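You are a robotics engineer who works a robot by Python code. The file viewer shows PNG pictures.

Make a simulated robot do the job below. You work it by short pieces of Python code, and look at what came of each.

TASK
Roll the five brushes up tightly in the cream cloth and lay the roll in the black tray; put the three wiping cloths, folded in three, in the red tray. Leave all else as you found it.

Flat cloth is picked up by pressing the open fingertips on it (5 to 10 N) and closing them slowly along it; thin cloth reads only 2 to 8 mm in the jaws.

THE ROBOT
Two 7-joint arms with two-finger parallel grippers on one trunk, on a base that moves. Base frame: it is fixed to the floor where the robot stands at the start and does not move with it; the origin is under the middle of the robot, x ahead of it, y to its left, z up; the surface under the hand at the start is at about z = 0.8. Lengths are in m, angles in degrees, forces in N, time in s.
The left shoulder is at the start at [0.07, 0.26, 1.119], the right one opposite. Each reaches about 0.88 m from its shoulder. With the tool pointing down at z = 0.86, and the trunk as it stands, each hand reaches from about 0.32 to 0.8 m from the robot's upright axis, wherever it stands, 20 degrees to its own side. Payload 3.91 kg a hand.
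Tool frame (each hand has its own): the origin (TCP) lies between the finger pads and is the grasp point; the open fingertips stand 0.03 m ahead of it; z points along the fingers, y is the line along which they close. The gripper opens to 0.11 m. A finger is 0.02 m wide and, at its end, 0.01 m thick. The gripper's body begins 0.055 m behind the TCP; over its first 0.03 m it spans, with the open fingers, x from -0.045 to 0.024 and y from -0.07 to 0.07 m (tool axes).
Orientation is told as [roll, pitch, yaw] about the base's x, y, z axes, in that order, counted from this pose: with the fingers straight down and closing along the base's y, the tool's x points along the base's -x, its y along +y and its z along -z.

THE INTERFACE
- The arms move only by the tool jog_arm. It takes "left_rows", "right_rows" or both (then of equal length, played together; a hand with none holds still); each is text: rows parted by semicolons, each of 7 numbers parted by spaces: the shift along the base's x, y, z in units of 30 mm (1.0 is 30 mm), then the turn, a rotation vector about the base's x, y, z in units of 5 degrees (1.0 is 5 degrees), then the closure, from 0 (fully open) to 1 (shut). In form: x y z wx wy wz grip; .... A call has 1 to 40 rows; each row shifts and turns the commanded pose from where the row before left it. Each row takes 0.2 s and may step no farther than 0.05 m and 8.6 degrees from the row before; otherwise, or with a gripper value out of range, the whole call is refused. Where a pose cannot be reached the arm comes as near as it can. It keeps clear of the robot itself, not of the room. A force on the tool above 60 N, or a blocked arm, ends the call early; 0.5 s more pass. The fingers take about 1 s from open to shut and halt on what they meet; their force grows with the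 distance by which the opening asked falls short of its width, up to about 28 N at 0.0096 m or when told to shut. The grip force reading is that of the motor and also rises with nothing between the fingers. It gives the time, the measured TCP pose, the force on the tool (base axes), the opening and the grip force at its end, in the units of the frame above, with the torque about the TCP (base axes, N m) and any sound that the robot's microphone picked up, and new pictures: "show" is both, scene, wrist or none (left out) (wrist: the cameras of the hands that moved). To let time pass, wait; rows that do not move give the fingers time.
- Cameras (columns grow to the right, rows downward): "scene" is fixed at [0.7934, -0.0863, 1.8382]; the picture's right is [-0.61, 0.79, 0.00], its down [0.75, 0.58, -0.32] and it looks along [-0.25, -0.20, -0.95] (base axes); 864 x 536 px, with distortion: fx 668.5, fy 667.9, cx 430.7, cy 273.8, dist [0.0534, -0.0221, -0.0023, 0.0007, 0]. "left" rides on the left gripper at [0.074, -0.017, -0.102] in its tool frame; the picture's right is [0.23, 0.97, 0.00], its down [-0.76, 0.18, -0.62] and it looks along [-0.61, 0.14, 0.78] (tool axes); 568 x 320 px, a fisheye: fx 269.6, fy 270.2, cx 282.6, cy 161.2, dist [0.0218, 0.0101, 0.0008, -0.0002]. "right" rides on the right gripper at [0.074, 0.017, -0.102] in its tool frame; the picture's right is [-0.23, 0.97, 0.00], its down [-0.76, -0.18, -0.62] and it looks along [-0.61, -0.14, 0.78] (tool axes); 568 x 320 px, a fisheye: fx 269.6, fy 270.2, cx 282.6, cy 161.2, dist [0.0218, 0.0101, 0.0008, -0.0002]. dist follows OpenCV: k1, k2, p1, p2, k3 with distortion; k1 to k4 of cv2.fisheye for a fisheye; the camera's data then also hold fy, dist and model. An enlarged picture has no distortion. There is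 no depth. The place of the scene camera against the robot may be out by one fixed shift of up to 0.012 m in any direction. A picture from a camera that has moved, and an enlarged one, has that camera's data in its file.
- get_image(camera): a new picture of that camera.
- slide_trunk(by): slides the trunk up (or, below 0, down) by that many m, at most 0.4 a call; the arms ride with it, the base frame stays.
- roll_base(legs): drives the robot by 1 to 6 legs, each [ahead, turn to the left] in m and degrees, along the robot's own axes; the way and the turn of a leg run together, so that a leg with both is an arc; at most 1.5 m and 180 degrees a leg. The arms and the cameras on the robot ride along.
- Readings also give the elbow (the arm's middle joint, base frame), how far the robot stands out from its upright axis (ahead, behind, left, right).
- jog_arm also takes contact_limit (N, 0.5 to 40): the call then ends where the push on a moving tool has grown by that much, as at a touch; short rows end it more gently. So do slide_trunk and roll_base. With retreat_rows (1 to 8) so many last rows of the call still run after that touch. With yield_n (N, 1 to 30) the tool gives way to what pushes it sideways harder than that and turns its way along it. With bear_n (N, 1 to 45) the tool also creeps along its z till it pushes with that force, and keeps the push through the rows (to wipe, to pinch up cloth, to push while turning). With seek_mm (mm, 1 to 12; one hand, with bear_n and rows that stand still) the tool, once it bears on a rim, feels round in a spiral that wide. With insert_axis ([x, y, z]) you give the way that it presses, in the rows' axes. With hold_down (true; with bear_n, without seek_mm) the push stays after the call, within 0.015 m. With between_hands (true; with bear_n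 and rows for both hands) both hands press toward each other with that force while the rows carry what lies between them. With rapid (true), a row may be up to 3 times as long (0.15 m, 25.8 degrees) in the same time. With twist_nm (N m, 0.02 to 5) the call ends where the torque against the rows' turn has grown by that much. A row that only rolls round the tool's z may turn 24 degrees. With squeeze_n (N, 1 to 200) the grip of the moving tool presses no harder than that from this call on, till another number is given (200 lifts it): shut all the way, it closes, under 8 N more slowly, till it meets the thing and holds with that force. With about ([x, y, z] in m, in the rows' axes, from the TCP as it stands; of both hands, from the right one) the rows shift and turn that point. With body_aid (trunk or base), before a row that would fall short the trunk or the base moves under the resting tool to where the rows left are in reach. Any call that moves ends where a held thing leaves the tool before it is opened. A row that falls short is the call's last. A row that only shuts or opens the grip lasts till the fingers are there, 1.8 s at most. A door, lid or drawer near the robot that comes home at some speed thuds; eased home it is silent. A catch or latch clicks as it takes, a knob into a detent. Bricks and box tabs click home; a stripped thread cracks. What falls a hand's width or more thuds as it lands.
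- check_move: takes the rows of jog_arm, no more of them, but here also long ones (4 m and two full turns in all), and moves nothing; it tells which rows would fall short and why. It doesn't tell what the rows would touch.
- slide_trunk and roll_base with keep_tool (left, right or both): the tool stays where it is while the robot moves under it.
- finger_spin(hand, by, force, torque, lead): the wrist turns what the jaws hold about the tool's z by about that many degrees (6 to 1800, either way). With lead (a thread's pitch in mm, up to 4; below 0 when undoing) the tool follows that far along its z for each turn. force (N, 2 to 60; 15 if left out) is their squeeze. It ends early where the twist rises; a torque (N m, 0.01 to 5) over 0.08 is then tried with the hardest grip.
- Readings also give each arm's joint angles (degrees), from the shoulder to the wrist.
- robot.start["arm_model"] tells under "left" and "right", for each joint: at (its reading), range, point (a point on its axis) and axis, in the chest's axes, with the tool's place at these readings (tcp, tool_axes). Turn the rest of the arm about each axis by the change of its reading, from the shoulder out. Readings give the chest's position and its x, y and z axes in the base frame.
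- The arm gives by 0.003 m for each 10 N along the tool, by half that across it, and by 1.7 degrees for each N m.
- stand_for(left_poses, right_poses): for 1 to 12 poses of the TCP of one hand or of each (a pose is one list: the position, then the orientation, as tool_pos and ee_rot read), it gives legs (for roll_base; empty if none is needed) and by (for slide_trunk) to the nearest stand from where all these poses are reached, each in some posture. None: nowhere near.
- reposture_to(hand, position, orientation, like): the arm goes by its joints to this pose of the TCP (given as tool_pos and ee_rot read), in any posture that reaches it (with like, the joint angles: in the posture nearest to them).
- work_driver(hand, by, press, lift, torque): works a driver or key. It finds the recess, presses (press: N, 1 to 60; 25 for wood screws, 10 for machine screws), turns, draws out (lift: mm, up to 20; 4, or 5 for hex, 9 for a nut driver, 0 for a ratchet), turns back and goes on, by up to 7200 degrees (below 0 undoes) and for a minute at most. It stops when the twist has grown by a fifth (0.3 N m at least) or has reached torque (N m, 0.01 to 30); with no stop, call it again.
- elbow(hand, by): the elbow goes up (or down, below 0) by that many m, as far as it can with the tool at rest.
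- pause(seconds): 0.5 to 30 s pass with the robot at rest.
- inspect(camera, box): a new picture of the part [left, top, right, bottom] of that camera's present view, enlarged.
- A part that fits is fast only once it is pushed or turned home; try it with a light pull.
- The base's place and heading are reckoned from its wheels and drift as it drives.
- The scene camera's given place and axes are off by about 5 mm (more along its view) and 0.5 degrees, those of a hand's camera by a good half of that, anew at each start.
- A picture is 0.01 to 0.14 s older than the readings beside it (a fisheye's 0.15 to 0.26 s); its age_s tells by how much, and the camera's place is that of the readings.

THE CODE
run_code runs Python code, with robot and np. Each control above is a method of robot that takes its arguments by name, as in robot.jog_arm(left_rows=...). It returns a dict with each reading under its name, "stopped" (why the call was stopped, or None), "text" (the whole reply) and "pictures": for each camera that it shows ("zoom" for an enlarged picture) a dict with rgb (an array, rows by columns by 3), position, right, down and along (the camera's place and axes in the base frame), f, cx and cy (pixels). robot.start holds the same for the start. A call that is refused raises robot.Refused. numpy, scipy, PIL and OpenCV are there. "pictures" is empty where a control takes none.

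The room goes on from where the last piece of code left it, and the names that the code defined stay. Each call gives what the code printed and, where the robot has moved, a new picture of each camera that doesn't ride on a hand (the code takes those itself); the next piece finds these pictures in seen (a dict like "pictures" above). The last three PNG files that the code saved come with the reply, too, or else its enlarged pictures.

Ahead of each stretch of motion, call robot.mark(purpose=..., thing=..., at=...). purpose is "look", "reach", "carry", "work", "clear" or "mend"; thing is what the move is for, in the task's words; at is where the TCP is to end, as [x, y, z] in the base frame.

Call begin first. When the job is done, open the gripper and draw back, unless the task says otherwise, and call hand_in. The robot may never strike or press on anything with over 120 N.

Request:
begin()

```text
The code runs in /workdir/runs/start0.
t: 0.0
left_tool_pos: [0.457, -0.0149, 1.0549]
left_ee_rot: [0.0, 0.0, 0.0]
left_ft_force: [0.0, 0.0, 0.0]
left_torque: [0.0, 0.0, 0.0]
left_width: 0.11
left_finger_force: 0.0
left_joint angles: [145.4, -8.6, -131.1, 99.4, -30.4, 46.7, -157.0]
left_elbow: [0.297, 0.181, 1.413]
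right_tool_pos: [0.3631, -0.5183, 0.9483]
right_ee_rot: [0.0, 0.0, 0.1]
right_ft_force: [0.0, 0.0, 0.0]
right_torque: [0.0, 0.0, 0.0]
right_width: 0.11
right_finger_force: 0.0
right_joint angles: [-15.5, 116.2, 9.7, 120.6, -70.6, 17.8, 129.3]
right_elbow: [0.145, -0.597, 1.277]
trunk travel left (down, up): [-0.629, 0.311]
robot x, y, heading: [0.005, -0.0016, 0.2]
stands out: [0.51, 0.28, 0.32, 0.68]
chest position: [0.0002, -0.0003, 1.1194]
chest axes: [[1.0, 0.0, -0.0001], [0.0, 1.0, 0.0003], [0.0001, -0.0003, 1.0]]
at 0 s; pictures: scene
```

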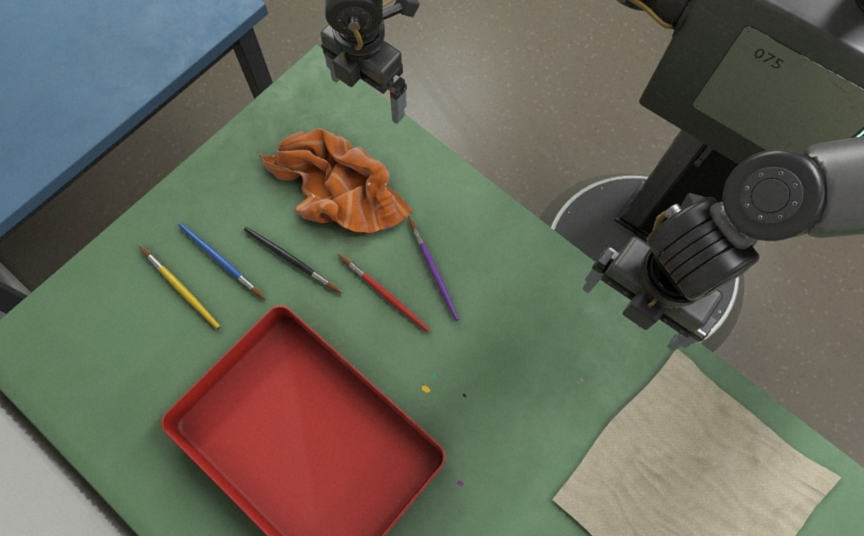

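```python
from PIL import Image
import cv2, json
print(robot.start.keys())
print(robot.start['arm_model'])
def save(p,name,scale=1):
    im=Image.fromarray(p['rgb'])
    if scale!=1: im=im.resize((int(im.width*scale),int(im.height*scale)),Image.LANCZOS)
    im.save(name)
L=robot.get_image(camera='left'); R=robot.get_image(camera='right'); S=robot.get_image(camera='scene')
print(L['text'])
for r,k in((L,'left'),(R,'right'),(S,'scene')):
    p=r['pictures'][k]; print({a:b for a,b in p.items() if a!='rgb'})
save(L['pictures']['left'],'l.png',2); save(R['pictures']['right'],'r.png',2); save(S['pictures']['scene'],'s.png',2)
```

```text
dict_keys(['stopped', 'text', 't', 'left_tool_pos', 'left_ee_rot', 'left_ft_force', 'left_torque', 'left_width', 'left_finger_force', 'left_joint angles', 'left_elbow', 'right_tool_pos', 'right_ee_rot', 'right_ft_force', 'right_torque', 'right_width', 'right_finger_force', 'right_joint angles', 'right_elbow', 'trunk travel left (down, up)', 'robot x, y, heading', 'stands out', 'chest position', 'chest axes', 'pictures', 'arm_model'])
{'left': {'at': [145.42, -8.59, -131.13, 99.35, -30.37, 46.7, -156.98], 'range': [[-66.0, 170.0], [-23.0, 147.0], [-147.0, 147.0], [2.0, 144.0], [-84.0, 84.0], [-115.0, 115.0], [-172.0, 172.0]], 'point': [[0.0699, 0.1881, 0.0], [0.0699, 0.2605, 0.0], [0.1336, 0.2435, 0.0924], [0.297, 0.1809, 0.2936], [0.4048, 0.0077, 0.1788], [0.4568, -0.0144, 0.1257], [0.4567, -0.0144, 0.0707]], 'axis': [[0.0, -1.0, 0.0003], [-0.8234, 0.0002, 0.5675], [-0.5611, 0.1492, -0.8142], [0.6759, 0.6503, -0.3467], [-0.6313, 0.2683, -0.7276], [0.391, 0.9204, 0.0001], [0.0002, -0.0002, 1.0]], 'slides': [False, False, False, False, False, False, False], 'tcp': [0.4567, -0.0144, -0.0643], 'tool_axes': [[-1.0, -0.0001, 0.0002], [-0.0001, 1.0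, 0.0002], [-0.0002, 0.0002, -1.0]]}, 'right': {'at': [-15.47, 116.16, 9.67, 120.58, -70.56, 17.77, 129.34], 'range': [[-66.0, 170.0], [-23.0, 147.0], [-147.0, 147.0], [2.0, 144.0], [-84.0, 84.0], [-115.0, 115.0], [-172.0, 172.0]], 'point': [[0.0699, -0.1875, 0.0001], [0.0699, -0.2598, 0.0002], [0.0832, -0.3617, 0.0484], [0.1451, -0.5971, 0.1574], [0.3478, -0.4992, 0.0932], [0.3628, -0.5176, 0.0194], [0.3628, -0.5176, -0.0356]], 'axis': [[0.0, -1.0, 0.0003], [-0.9638, 0.0001, 0.2667], [0.1176, -0.8974, 0.4252], [0.0741, 0.4349, 0.8974], [0.605, -0.735, 0.3062], [0.7722, 0.6354, -0.0008], [0.0001, -0.0014, -1.0]], 'slides': [False, False, False, False, False, False, False], 'tcp': [0.3629, -0.5178, -0.1706], 'tool_axes': [[-1.0, -0.0018, -0.0001], [-0.0018, 1.0, -0.0014], [0.0001, -0.0014, -1.0]]}}
taken
{'position': array([ 0.3842, -0.0329,  1.1583]), 'right': array([-2.266e-01,  9.740e-01,  8.000e-04]), 'down': array([0.7614, 0.1767, 0.6237]), 'along': array([ 0.6073,  0.1419, -0.7817]), 'f': 269.6, 'cx': 282.6, 'cy': 161.2, 'fy': 270.2, 'dist': array([ 0.0218,  0.0101,  0.0008, -0.0002]), 'model': 'fisheye', 'age_s': 0.164}
{'position': array([ 0.2895, -0.5013,  1.0505]), 'right': array([ 2.261e-01,  9.741e-01, -5.000e-04]), 'down': array([ 0.7614, -0.1764,  0.6239]), 'along': array([ 0.6076, -0.1414, -0.7816]), 'f': 269.6, 'cx': 282.6, 'cy': 161.2, 'fy': 270.2, 'dist': array([ 0.0218,  0.0101,  0.0008, -0.0002]), 'model': 'fisheye', 'age_s': 0.176}
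{'position': array([ 0.7934, -0.0863,  1.8382]), 'right': array([-0.614 ,  0.7893,  0.    ]), 'down': array([ 0.7474,  0.5815, -0.3214]), 'along': array([-0.2537, -0.1973, -0.9469]), 'f': 668.5, 'cx': 430.7, 'cy': 273.8, 'fy': 667.9, 'dist': array([ 0.0534, -0.0221, -0.0023,  0.0007,  0.    ]), 'model': 'radial', 'age_s': 0.117}
at 0 s; pictures: l.png, r.png, s.png
```

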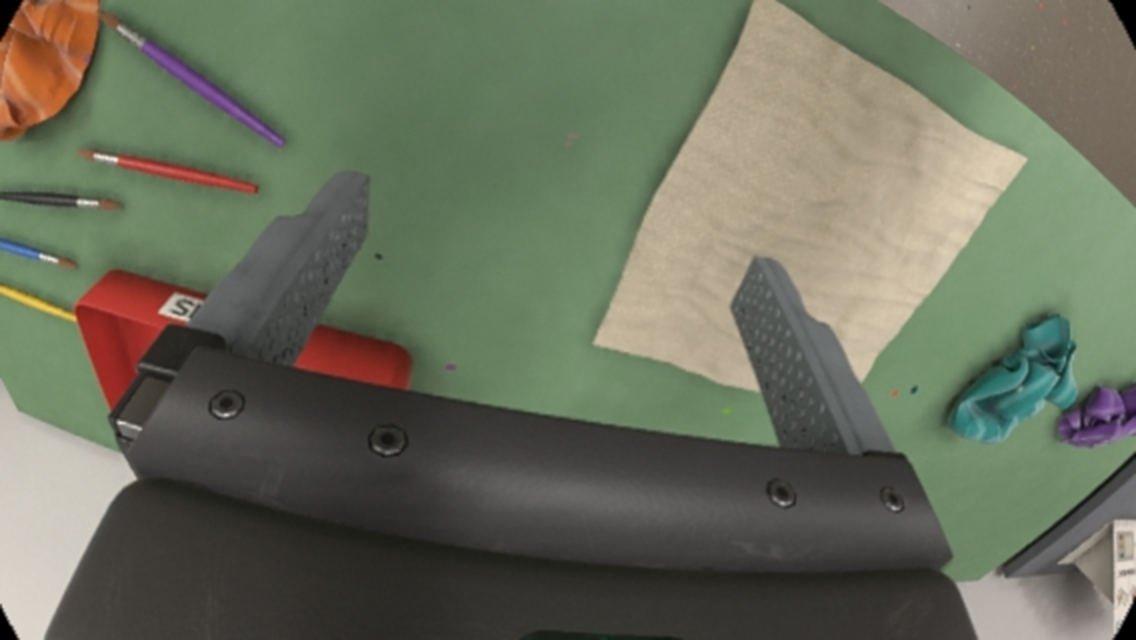

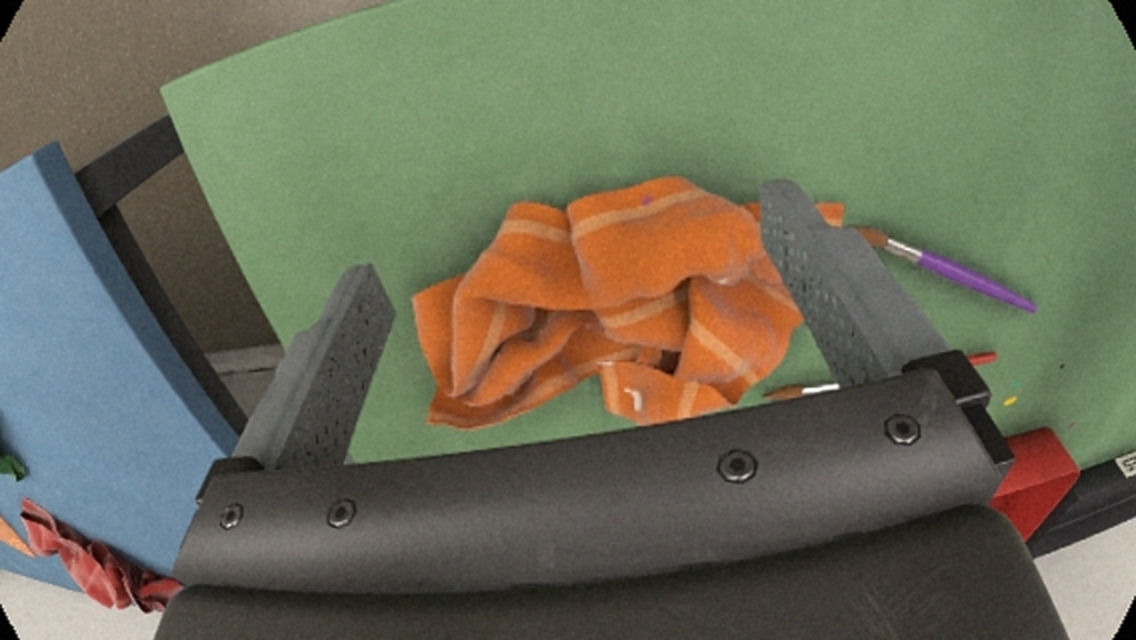

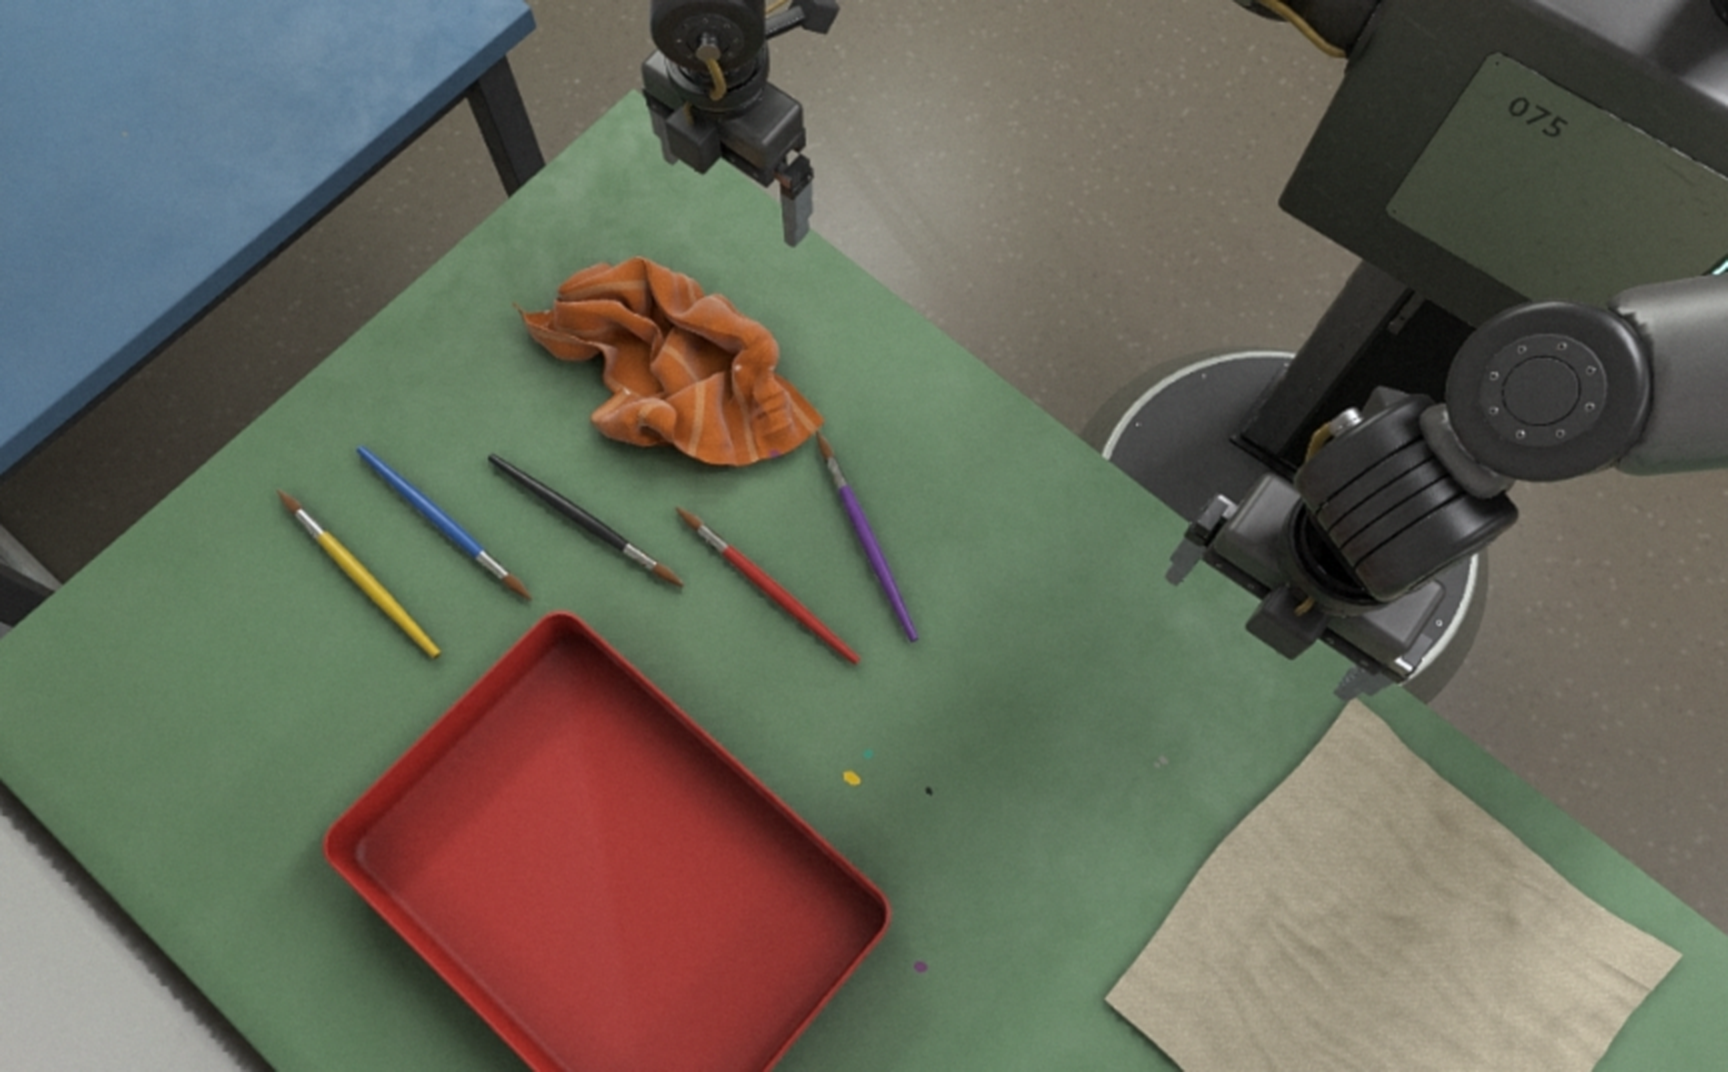

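```python
from scipy.spatial.transform import Rotation as Rot
def Kof(p): return np.array([[p['f'],0,p['cx']],[0,p.get('fy',p['f']),p['cy']],[0,0,1.]])
def Rof(p): return np.array([p['right'],p['down'],p['along']],float)
def proj(p,P):
    P=np.atleast_2d(np.array(P,float)); C=(P-np.array(p['position']))@Rof(p).T
    m=p.get('model'); fy=p.get('fy',p['f'])
    if m=='fisheye':
        r=np.hypot(C[:,0],C[:,1]); th=np.arctan2(r,C[:,2]); k=p['dist']
        td=th*(1+k[0]*th**2+k[1]*th**4+k[2]*th**6+k[3]*th**8)
        s=td/np.maximum(r,1e-9); x=C[:,0]*s;y=C[:,1]*s
    else:
        x=C[:,0]/C[:,2];y=C[:,1]/C[:,2]
        if m=='radial':
            k1,k2,p1,p2,k3=p['dist']; r2=x*x+y*y; g=1+k1*r2+k2*r2**2+k3*r2**3
            x,y=x*g+2*p1*x*y+p2*(r2+2*x*x), y*g+p1*(r2+2*y*y)+2*p2*x*y
            bad=r2>1.2; x[bad]=1e3
        x[C[:,2]<=0]=1e3
    return np.c_[p['cx']+p['f']*x,p['cy']+fy*y]
def ray(p,u,v):
    m=p.get('model'); K=Kof(p); pt=np.array([[[u,v]]],float)
    if m=='fisheye':
        x=(u-p['cx'])/p['f'];y=(v-p['cy'])/p['fy'];td=np.hypot(x,y);th=td;k=p['dist']
        for _ in range(20): th=td/(1+k[0]*th**2+k[1]*th**4+k[2]*th**6+k[3]*th**8)
        d=np.array([np.sin(th)*x/max(td,1e-9),np.sin(th)*y/max(td,1e-9),np.cos(th)])
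    elif m=='radial':
        q=cv2.undistortPoints(pt,K,np.array(p['dist']))[0,0]; d=np.array([q[0],q[1],1])
    else:
        d=np.array([(u-p['cx'])/p['f'],(v-p['cy'])/p.get('fy',p['f']),1])
    d=Rof(p).T@d
    return d/np.linalg.norm(d)
def hit(p,u,v,z=0.8):
    d=ray(p,u,v);o=np.array(p['position']);return o+d*(z-o[2])/d[2]
def tri(*obs):
    A=np.zeros((3,3));b=np.zeros(3);rs=[]
    for p,u,v in obs:
        d=ray(p,u,v);o=np.array(p['position']);M=np.eye(3)-np.outer(d,d);A+=M;b+=M@o;rs.append((M,o))
    X=np.linalg.solve(A,b);return X,[round(float(np.linalg.norm(M@(X-o))),4) for M,o in rs]
def ortho(p,x0,x1,y0,y1,z=0.8,res=0.001,grid=0.05):
    # image: up = +x, left = +y
    xs=np.arange(x1,x0,-res);ys=np.arange(y1,y0,-res)
    X,Y=np.meshgrid(xs,ys,indexing='ij')
    uv=proj(p,np.c_[X.ravel(),Y.ravel(),np.full(X.size,z)]).astype(np.float32)
    im=cv2.remap(p['rgb'],uv[:,0].reshape(X.shape),uv[:,1].reshape(X.shape),cv2.INTER_CUBIC)
    im=np.ascontiguousarray(im)
    if grid:
        ov=im.copy()
        for x in np.arange(np.ceil(x0/grid)*grid,x1,grid):
            r=int(round((x1-x)/res));cv2.line(ov,(0,r),(im.shape[1],r),(255,255,255),1)
        for y in np.arange(np.ceil(y0/grid)*grid,y1,grid):
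            c=int(round((y1-y)/res));cv2.line(ov,(c,0),(c,im.shape[0]),(255,255,255),1)
        im=cv2.addWeighted(ov,0.25,im,0.75,0)
        for x in np.arange(np.ceil(x0/grid)*grid,x1,grid):
            r=int(round((x1-x)/res));cv2.putText(im,'%.2f'%x,(2,r-2),0,0.4,(255,255,0),1)
        for y in np.arange(np.ceil(y0/grid)*grid,y1,grid):
            c=int(round((y1-y)/res));cv2.putText(im,'%.2f'%y,(c-15,12),0,0.4,(255,255,0),1)
    return im
def sv(a,n): Image.fromarray(a).save(n)
pl0=L['pictures']['left'];pr0=R['pictures']['right'];ps0=S['pictures']['scene']
sv(ortho(ps0,0.15,1.05,-0.85,0.55),'os.png')
sv(ortho(pl0,0.15,1.05,-0.55,1.1,res=0.0012),'ol.png')
sv(ortho(pr0,0.05,1.05,-1.3,0.4,res=0.0012),'or.png')
```

```text
at 0 s; pictures: os.png, ol.png, or.png
```

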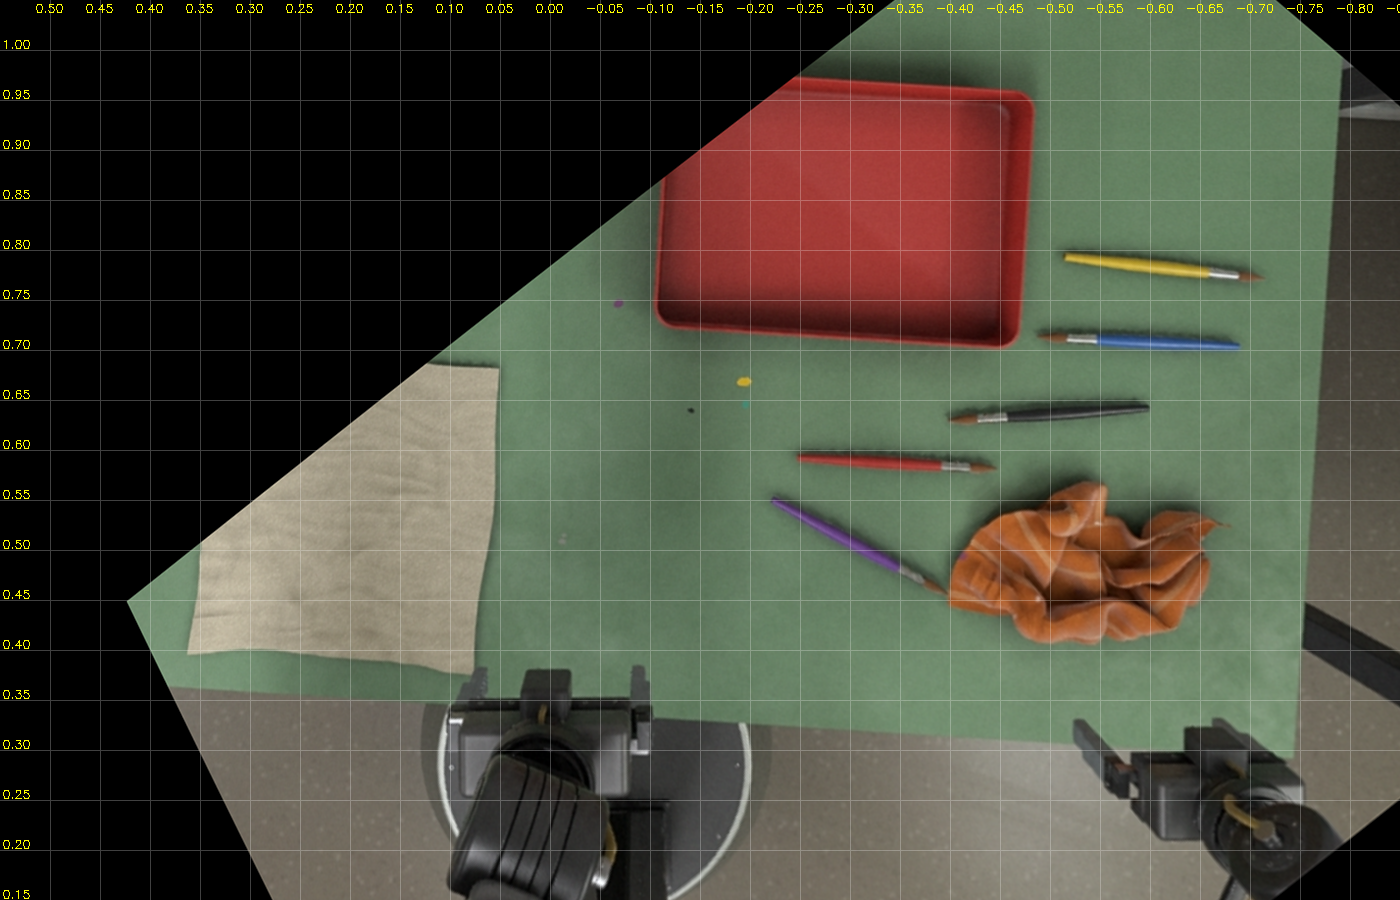

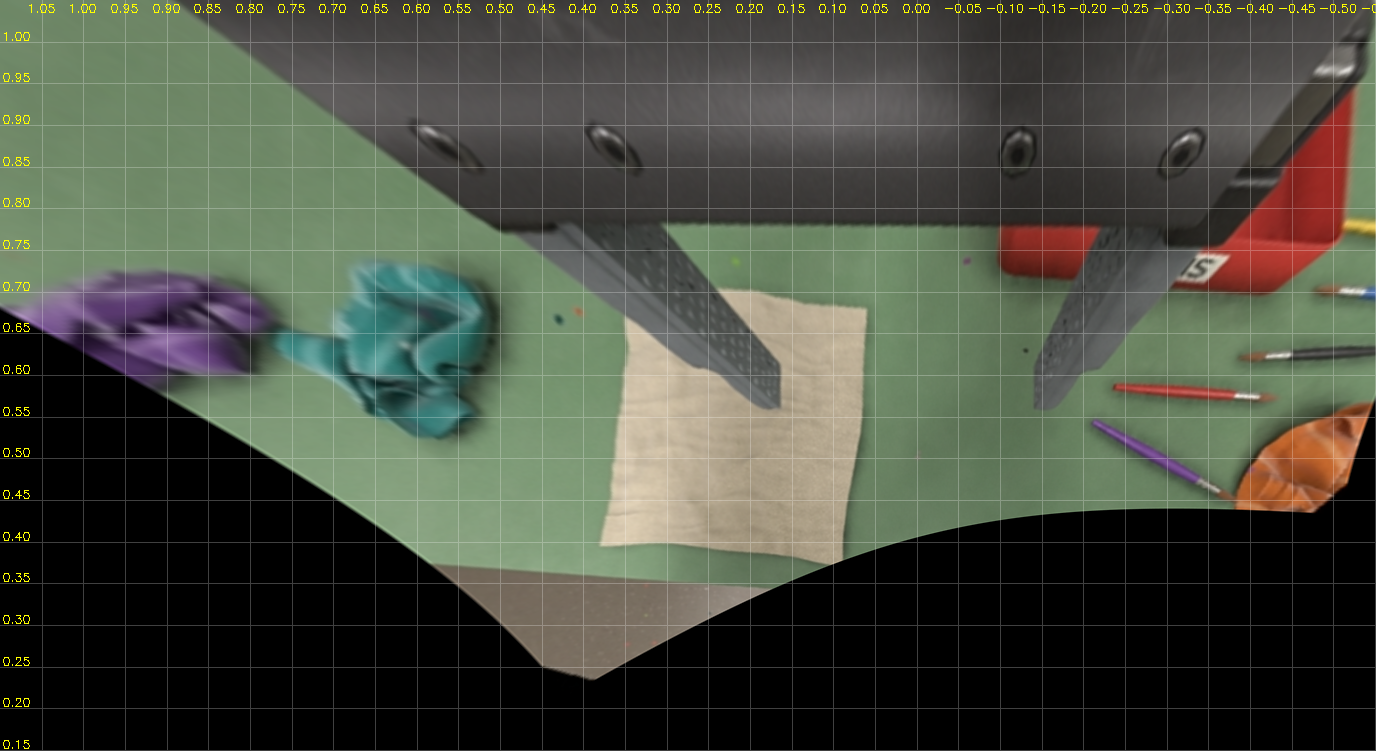

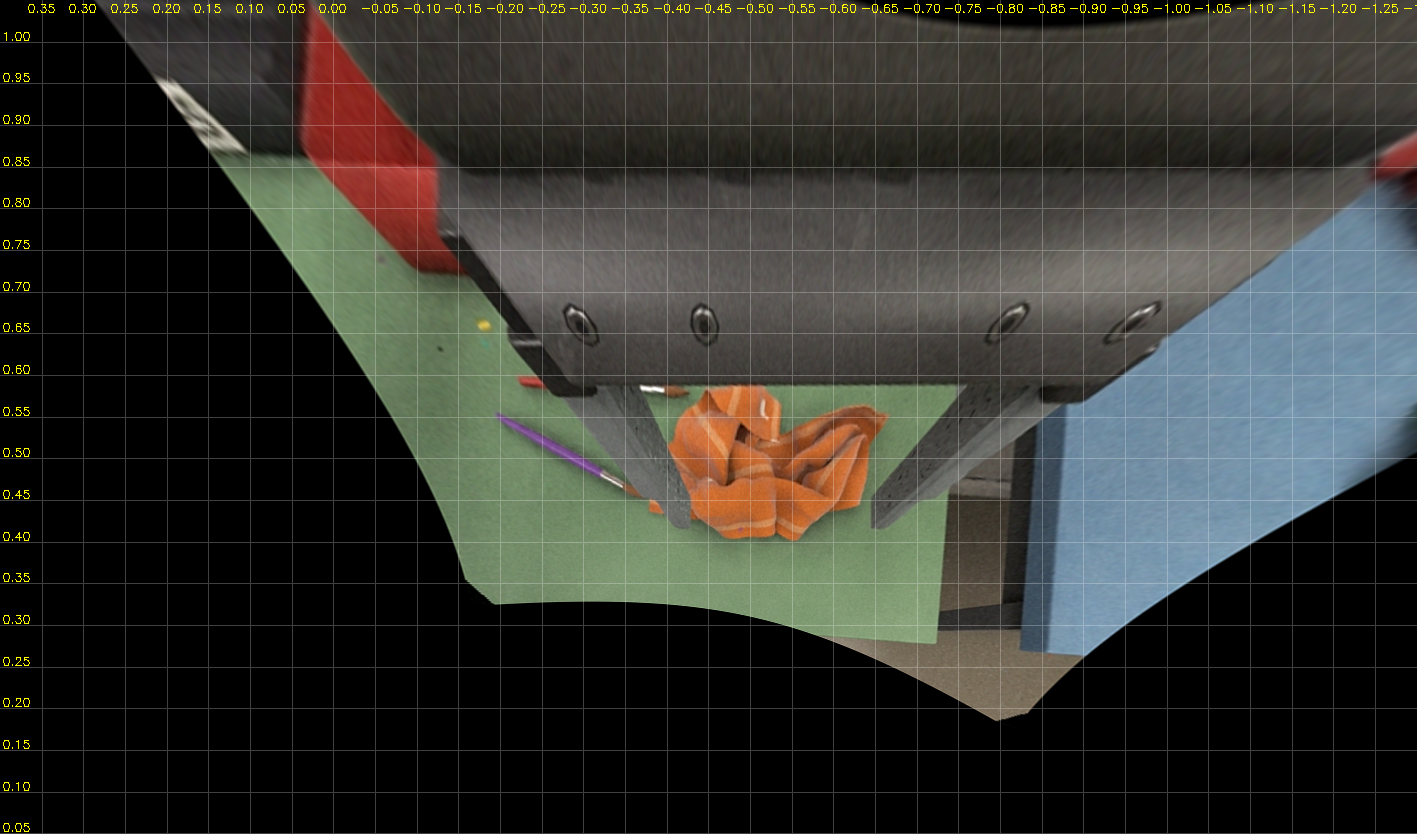

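```python
a=robot.inspect(camera='left',box=[440,140,568,320]); save(a['pictures']['zoom'],'a.png')
b=robot.inspect(camera='right',box=[0,180,130,320]); save(b['pictures']['zoom'],'b.png')
c=robot.inspect(camera='right',box=[460,180,568,300]); save(c['pictures']['zoom'],'c.png')
print(a['pictures']['zoom']['rgb'].shape, {k:v for k,v in a['pictures']['zoom'].items() if k!='rgb'})
```

```text
(568, 568, 3) {'position': array([ 0.3842, -0.0329,  1.1583]), 'right': array([-2.266e-01,  9.740e-01,  8.000e-04]), 'down': array([0.7614, 0.1767, 0.6237]), 'along': array([ 0.6073,  0.1419, -0.7817]), 'f': 250.6, 'cx': 30.4, 'cy': 30.4, 'age_s': 0.164}
at 0 s; pictures: a.png, b.png, c.png
```

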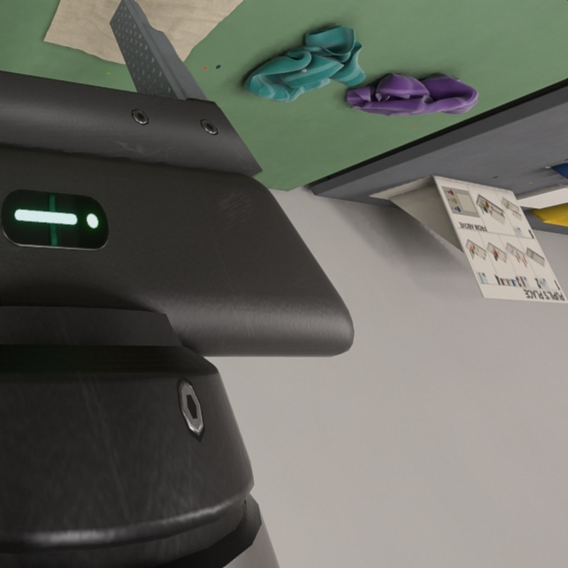

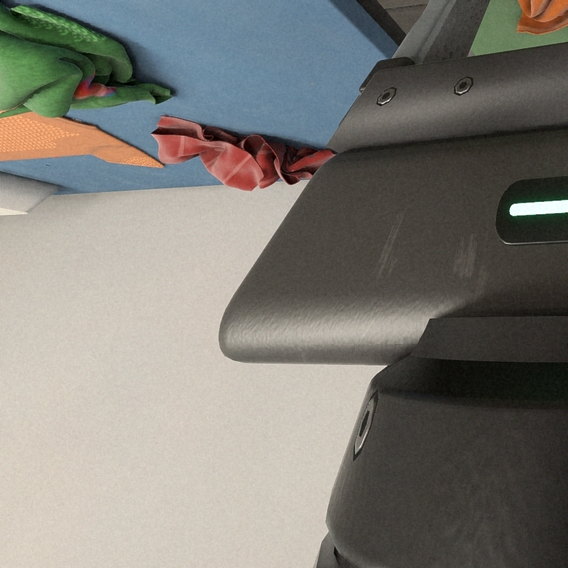

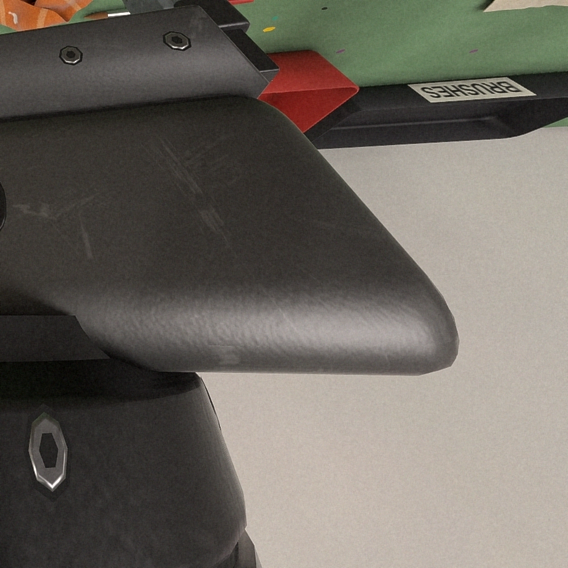

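```python
for i,bx in enumerate([[535,250,568,300],[500,230,568,320],[470,140,568,240]]):
    a=robot.inspect(camera='left',box=bx); z=a['pictures']['zoom']; print(z['rgb'].shape,z['f'],z['cx'],z['cy'])
    Image.fromarray(z['rgb'][::-1,::-1]).resize((z['rgb'].shape[1]*2,z['rgb'].shape[0]*2),Image.LANCZOS).save('z%d.png'%i)
```

```text
(568, 568, 3) 340.6 -162.6 -162.6
(568, 568, 3) 312.8 -103.0 -103.0
(568, 568, 3) 637.6 -523.9 172.4
at 0 s; pictures: z0.png, z1.png, z2.png
```

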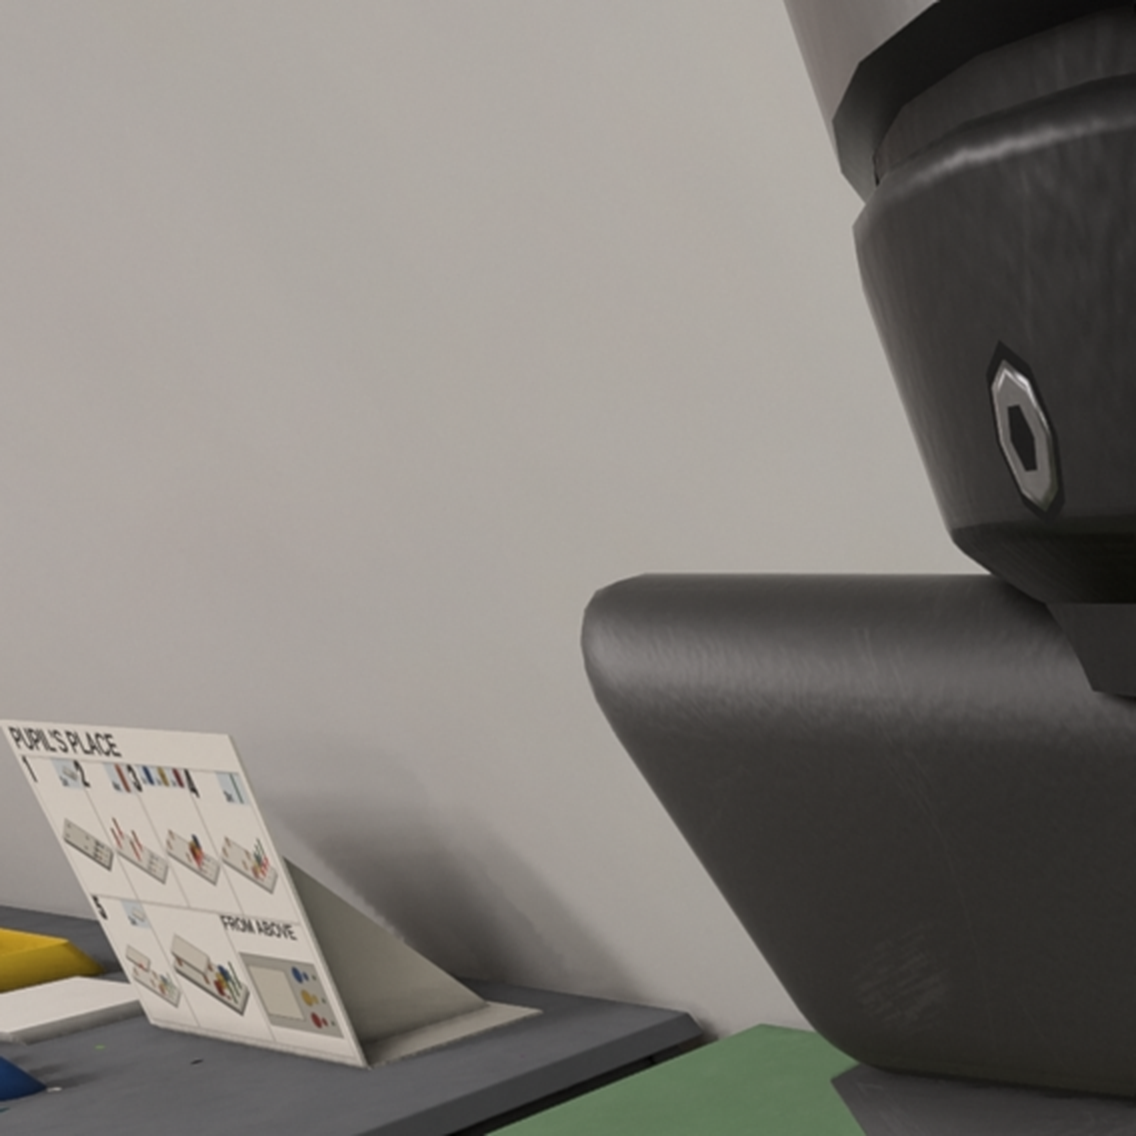

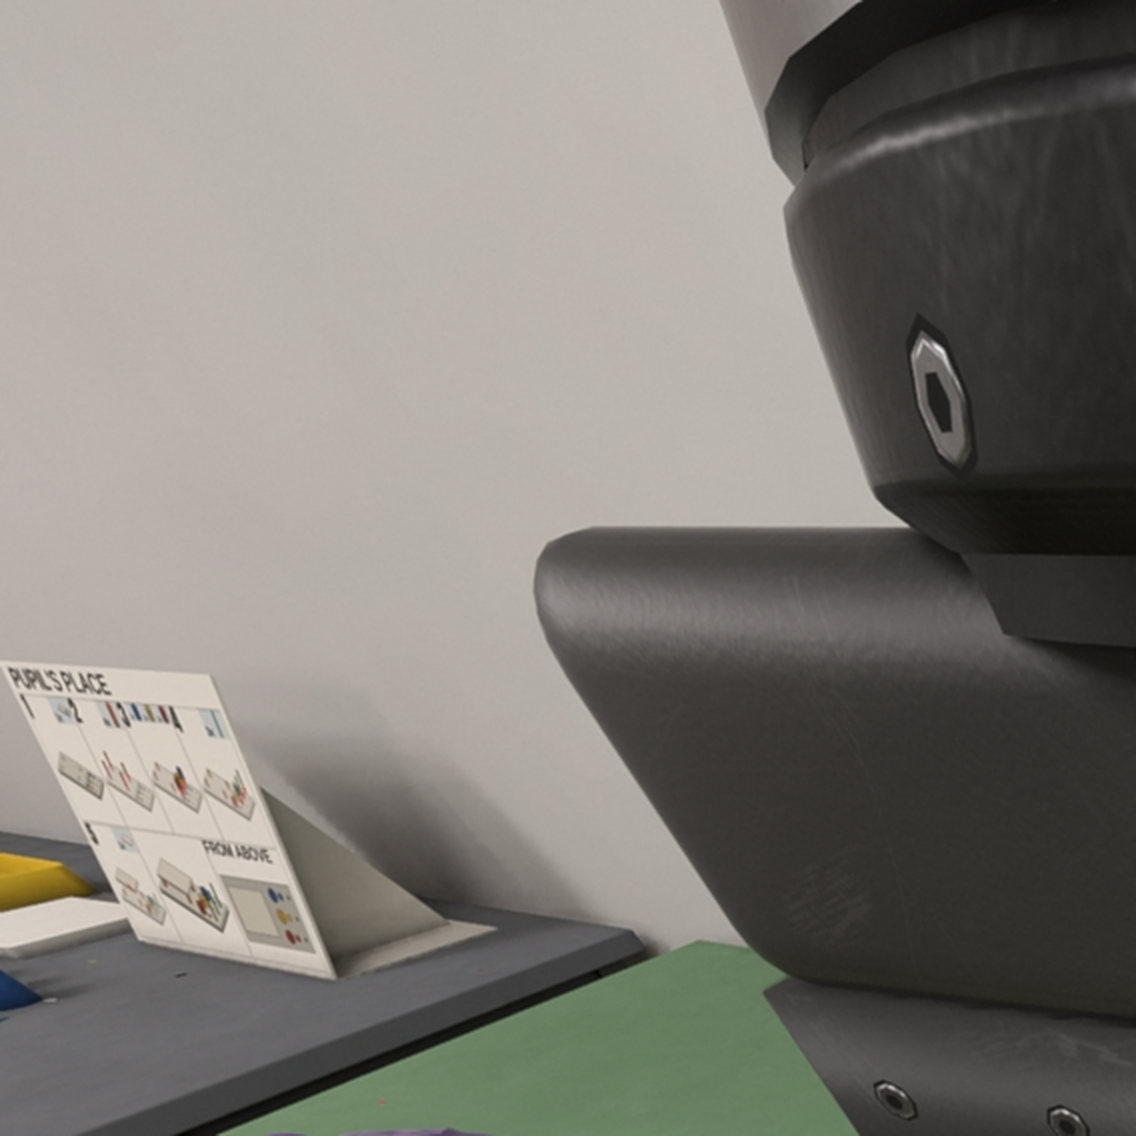

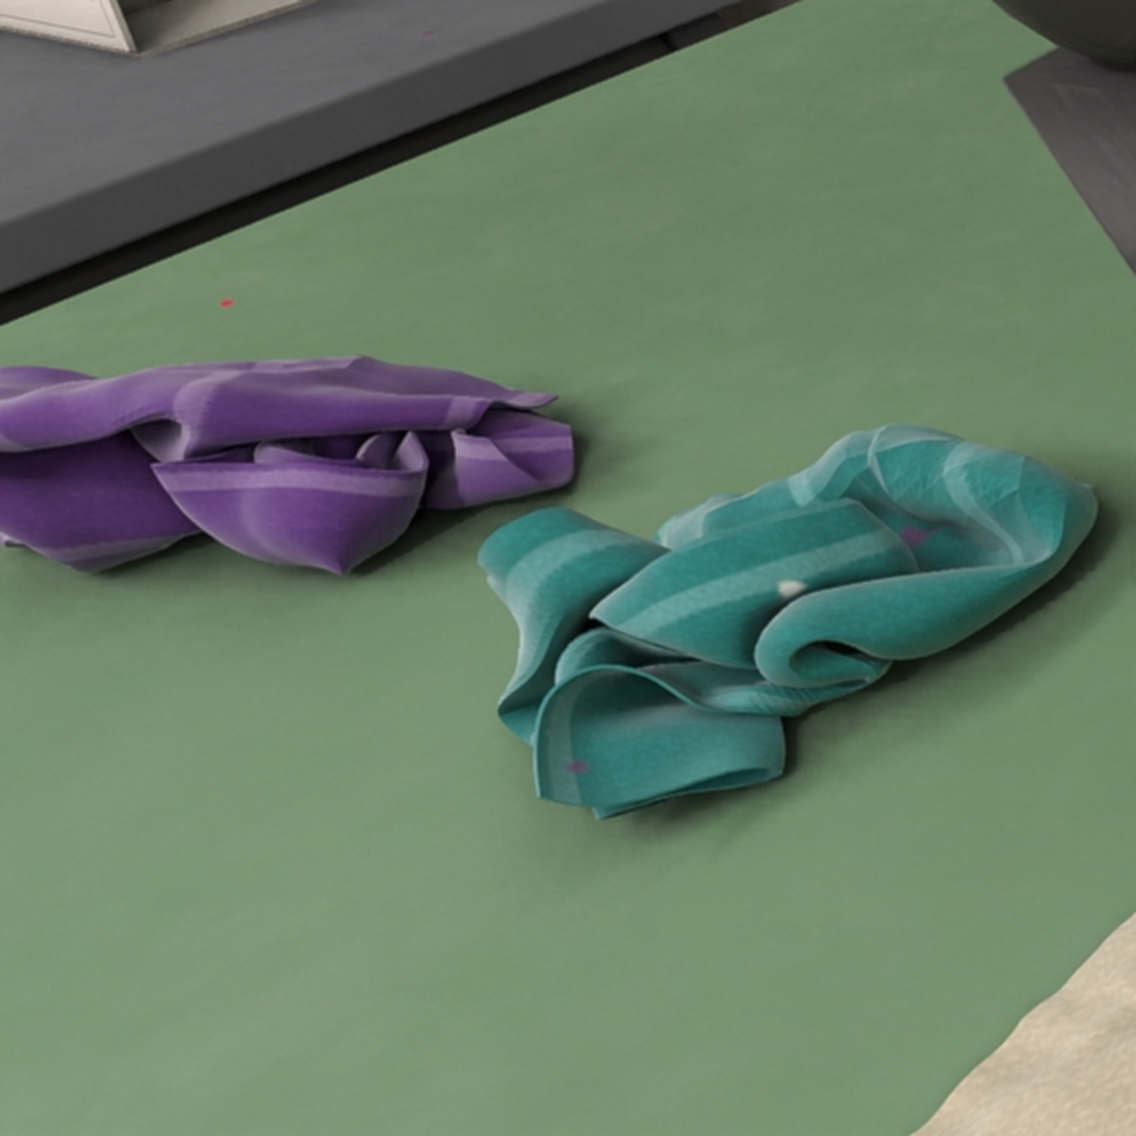

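```python
import time
def blob(p,u,v,r=5):
    im=p['rgb'].astype(float);u0,v0=int(round(u)),int(round(v))
    w=im[v0-r:v0+r+1,u0-r:u0+r+1];bg=np.median(w.reshape(-1,3),axis=0)
    d=np.linalg.norm(w-bg,axis=2);d=np.maximum(d-0.45*d.max(),0)
    yy,xx=np.mgrid[v0-r:v0+r+1,u0-r:u0+r+1]
    return float((d*xx).sum()/d.sum()),float((d*yy).sum()/d.sum())
lm={'black':((464.5,395.5),(189.5,128),(531,183)),'purple':((460,483.5),(225.5,183.5),(535,213)),'yellow':((426,389),None,(505,200.5)),'pink':((580.5,381),(286,70),None)}
for k,(s,l,r) in lm.items():
    o=[]
    for p,q in((ps0,s),(pl0,l),(pr0,r)):
        if q: 
            b=blob(p,*q,r=6 if k=='yellow' else 4);o.append((p,*b));print(k,np.round(b,1),hit(p,*b).round(4))
    print(' all',tri(*o))
    if l and r: print(' LR',tri(*o[1:]))
a=robot.inspect(camera='scene',box=[120,200,360,345]); save(a['pictures']['zoom'],'a.png',1.6); za=a['pictures']['zoom']
a=robot.inspect(camera='scene',box=[300,195,500,345]); save(a['pictures']['zoom'],'b.png',1.6); zb=a['pictures']['zoom']
a=robot.inspect(camera='scene',box=[245,110,425,245]); save(a['pictures']['zoom'],'c.png',1.6); zc=a['pictures']['zoom']
print(za['rgb'].shape)
```

```text
black [463.9 395.1] [ 0.64   -0.1406  0.8   ]
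black [188.8 127.7] [ 0.6297 -0.1305  0.8   ]
black [530.6 182.7] [ 0.6315 -0.1278  0.8   ]
 all (array([ 0.63414897, -0.13367737,  0.79830195]), [0.009, 0.0035, 0.0065])
 LR (array([ 0.62902104, -0.13019682,  0.8014957 ]), [0.0003, 0.0003])
purple [459.7 482.9] [ 0.7469 -0.0682  0.8   ]
purple [224.8 183.2] [ 0.7373 -0.0603  0.8   ]
purple [534.1 212.8] [ 0.7402 -0.0599  0.8   ]
 all (array([ 0.74298797, -0.06266866,  0.79761826]), [0.0067, 0.0032, 0.0045])
 LR (array([ 0.738549  , -0.06060657,  0.79993934]), [0.0009, 0.0009])
yellow [425.4 388.6] [ 0.6687 -0.1938  0.8   ]
yellow [504.5 200.1] [ 0.6602 -0.1805  0.8   ]
 all (array([ 0.66371462, -0.18776616,  0.80104202]), [0.0078, 0.0078])
pink [580.7 380. ] [ 0.5101 -0.012   0.8   ]
pink [285.6  67.8] [ 0.5022 -0.0009  0.8   ]
 all (array([ 0.50633715, -0.00544451,  0.7873855 ]), [0.0056, 0.0056])
(538, 864, 3)
at 0 s; pictures: a.png, b.png, c.png
```

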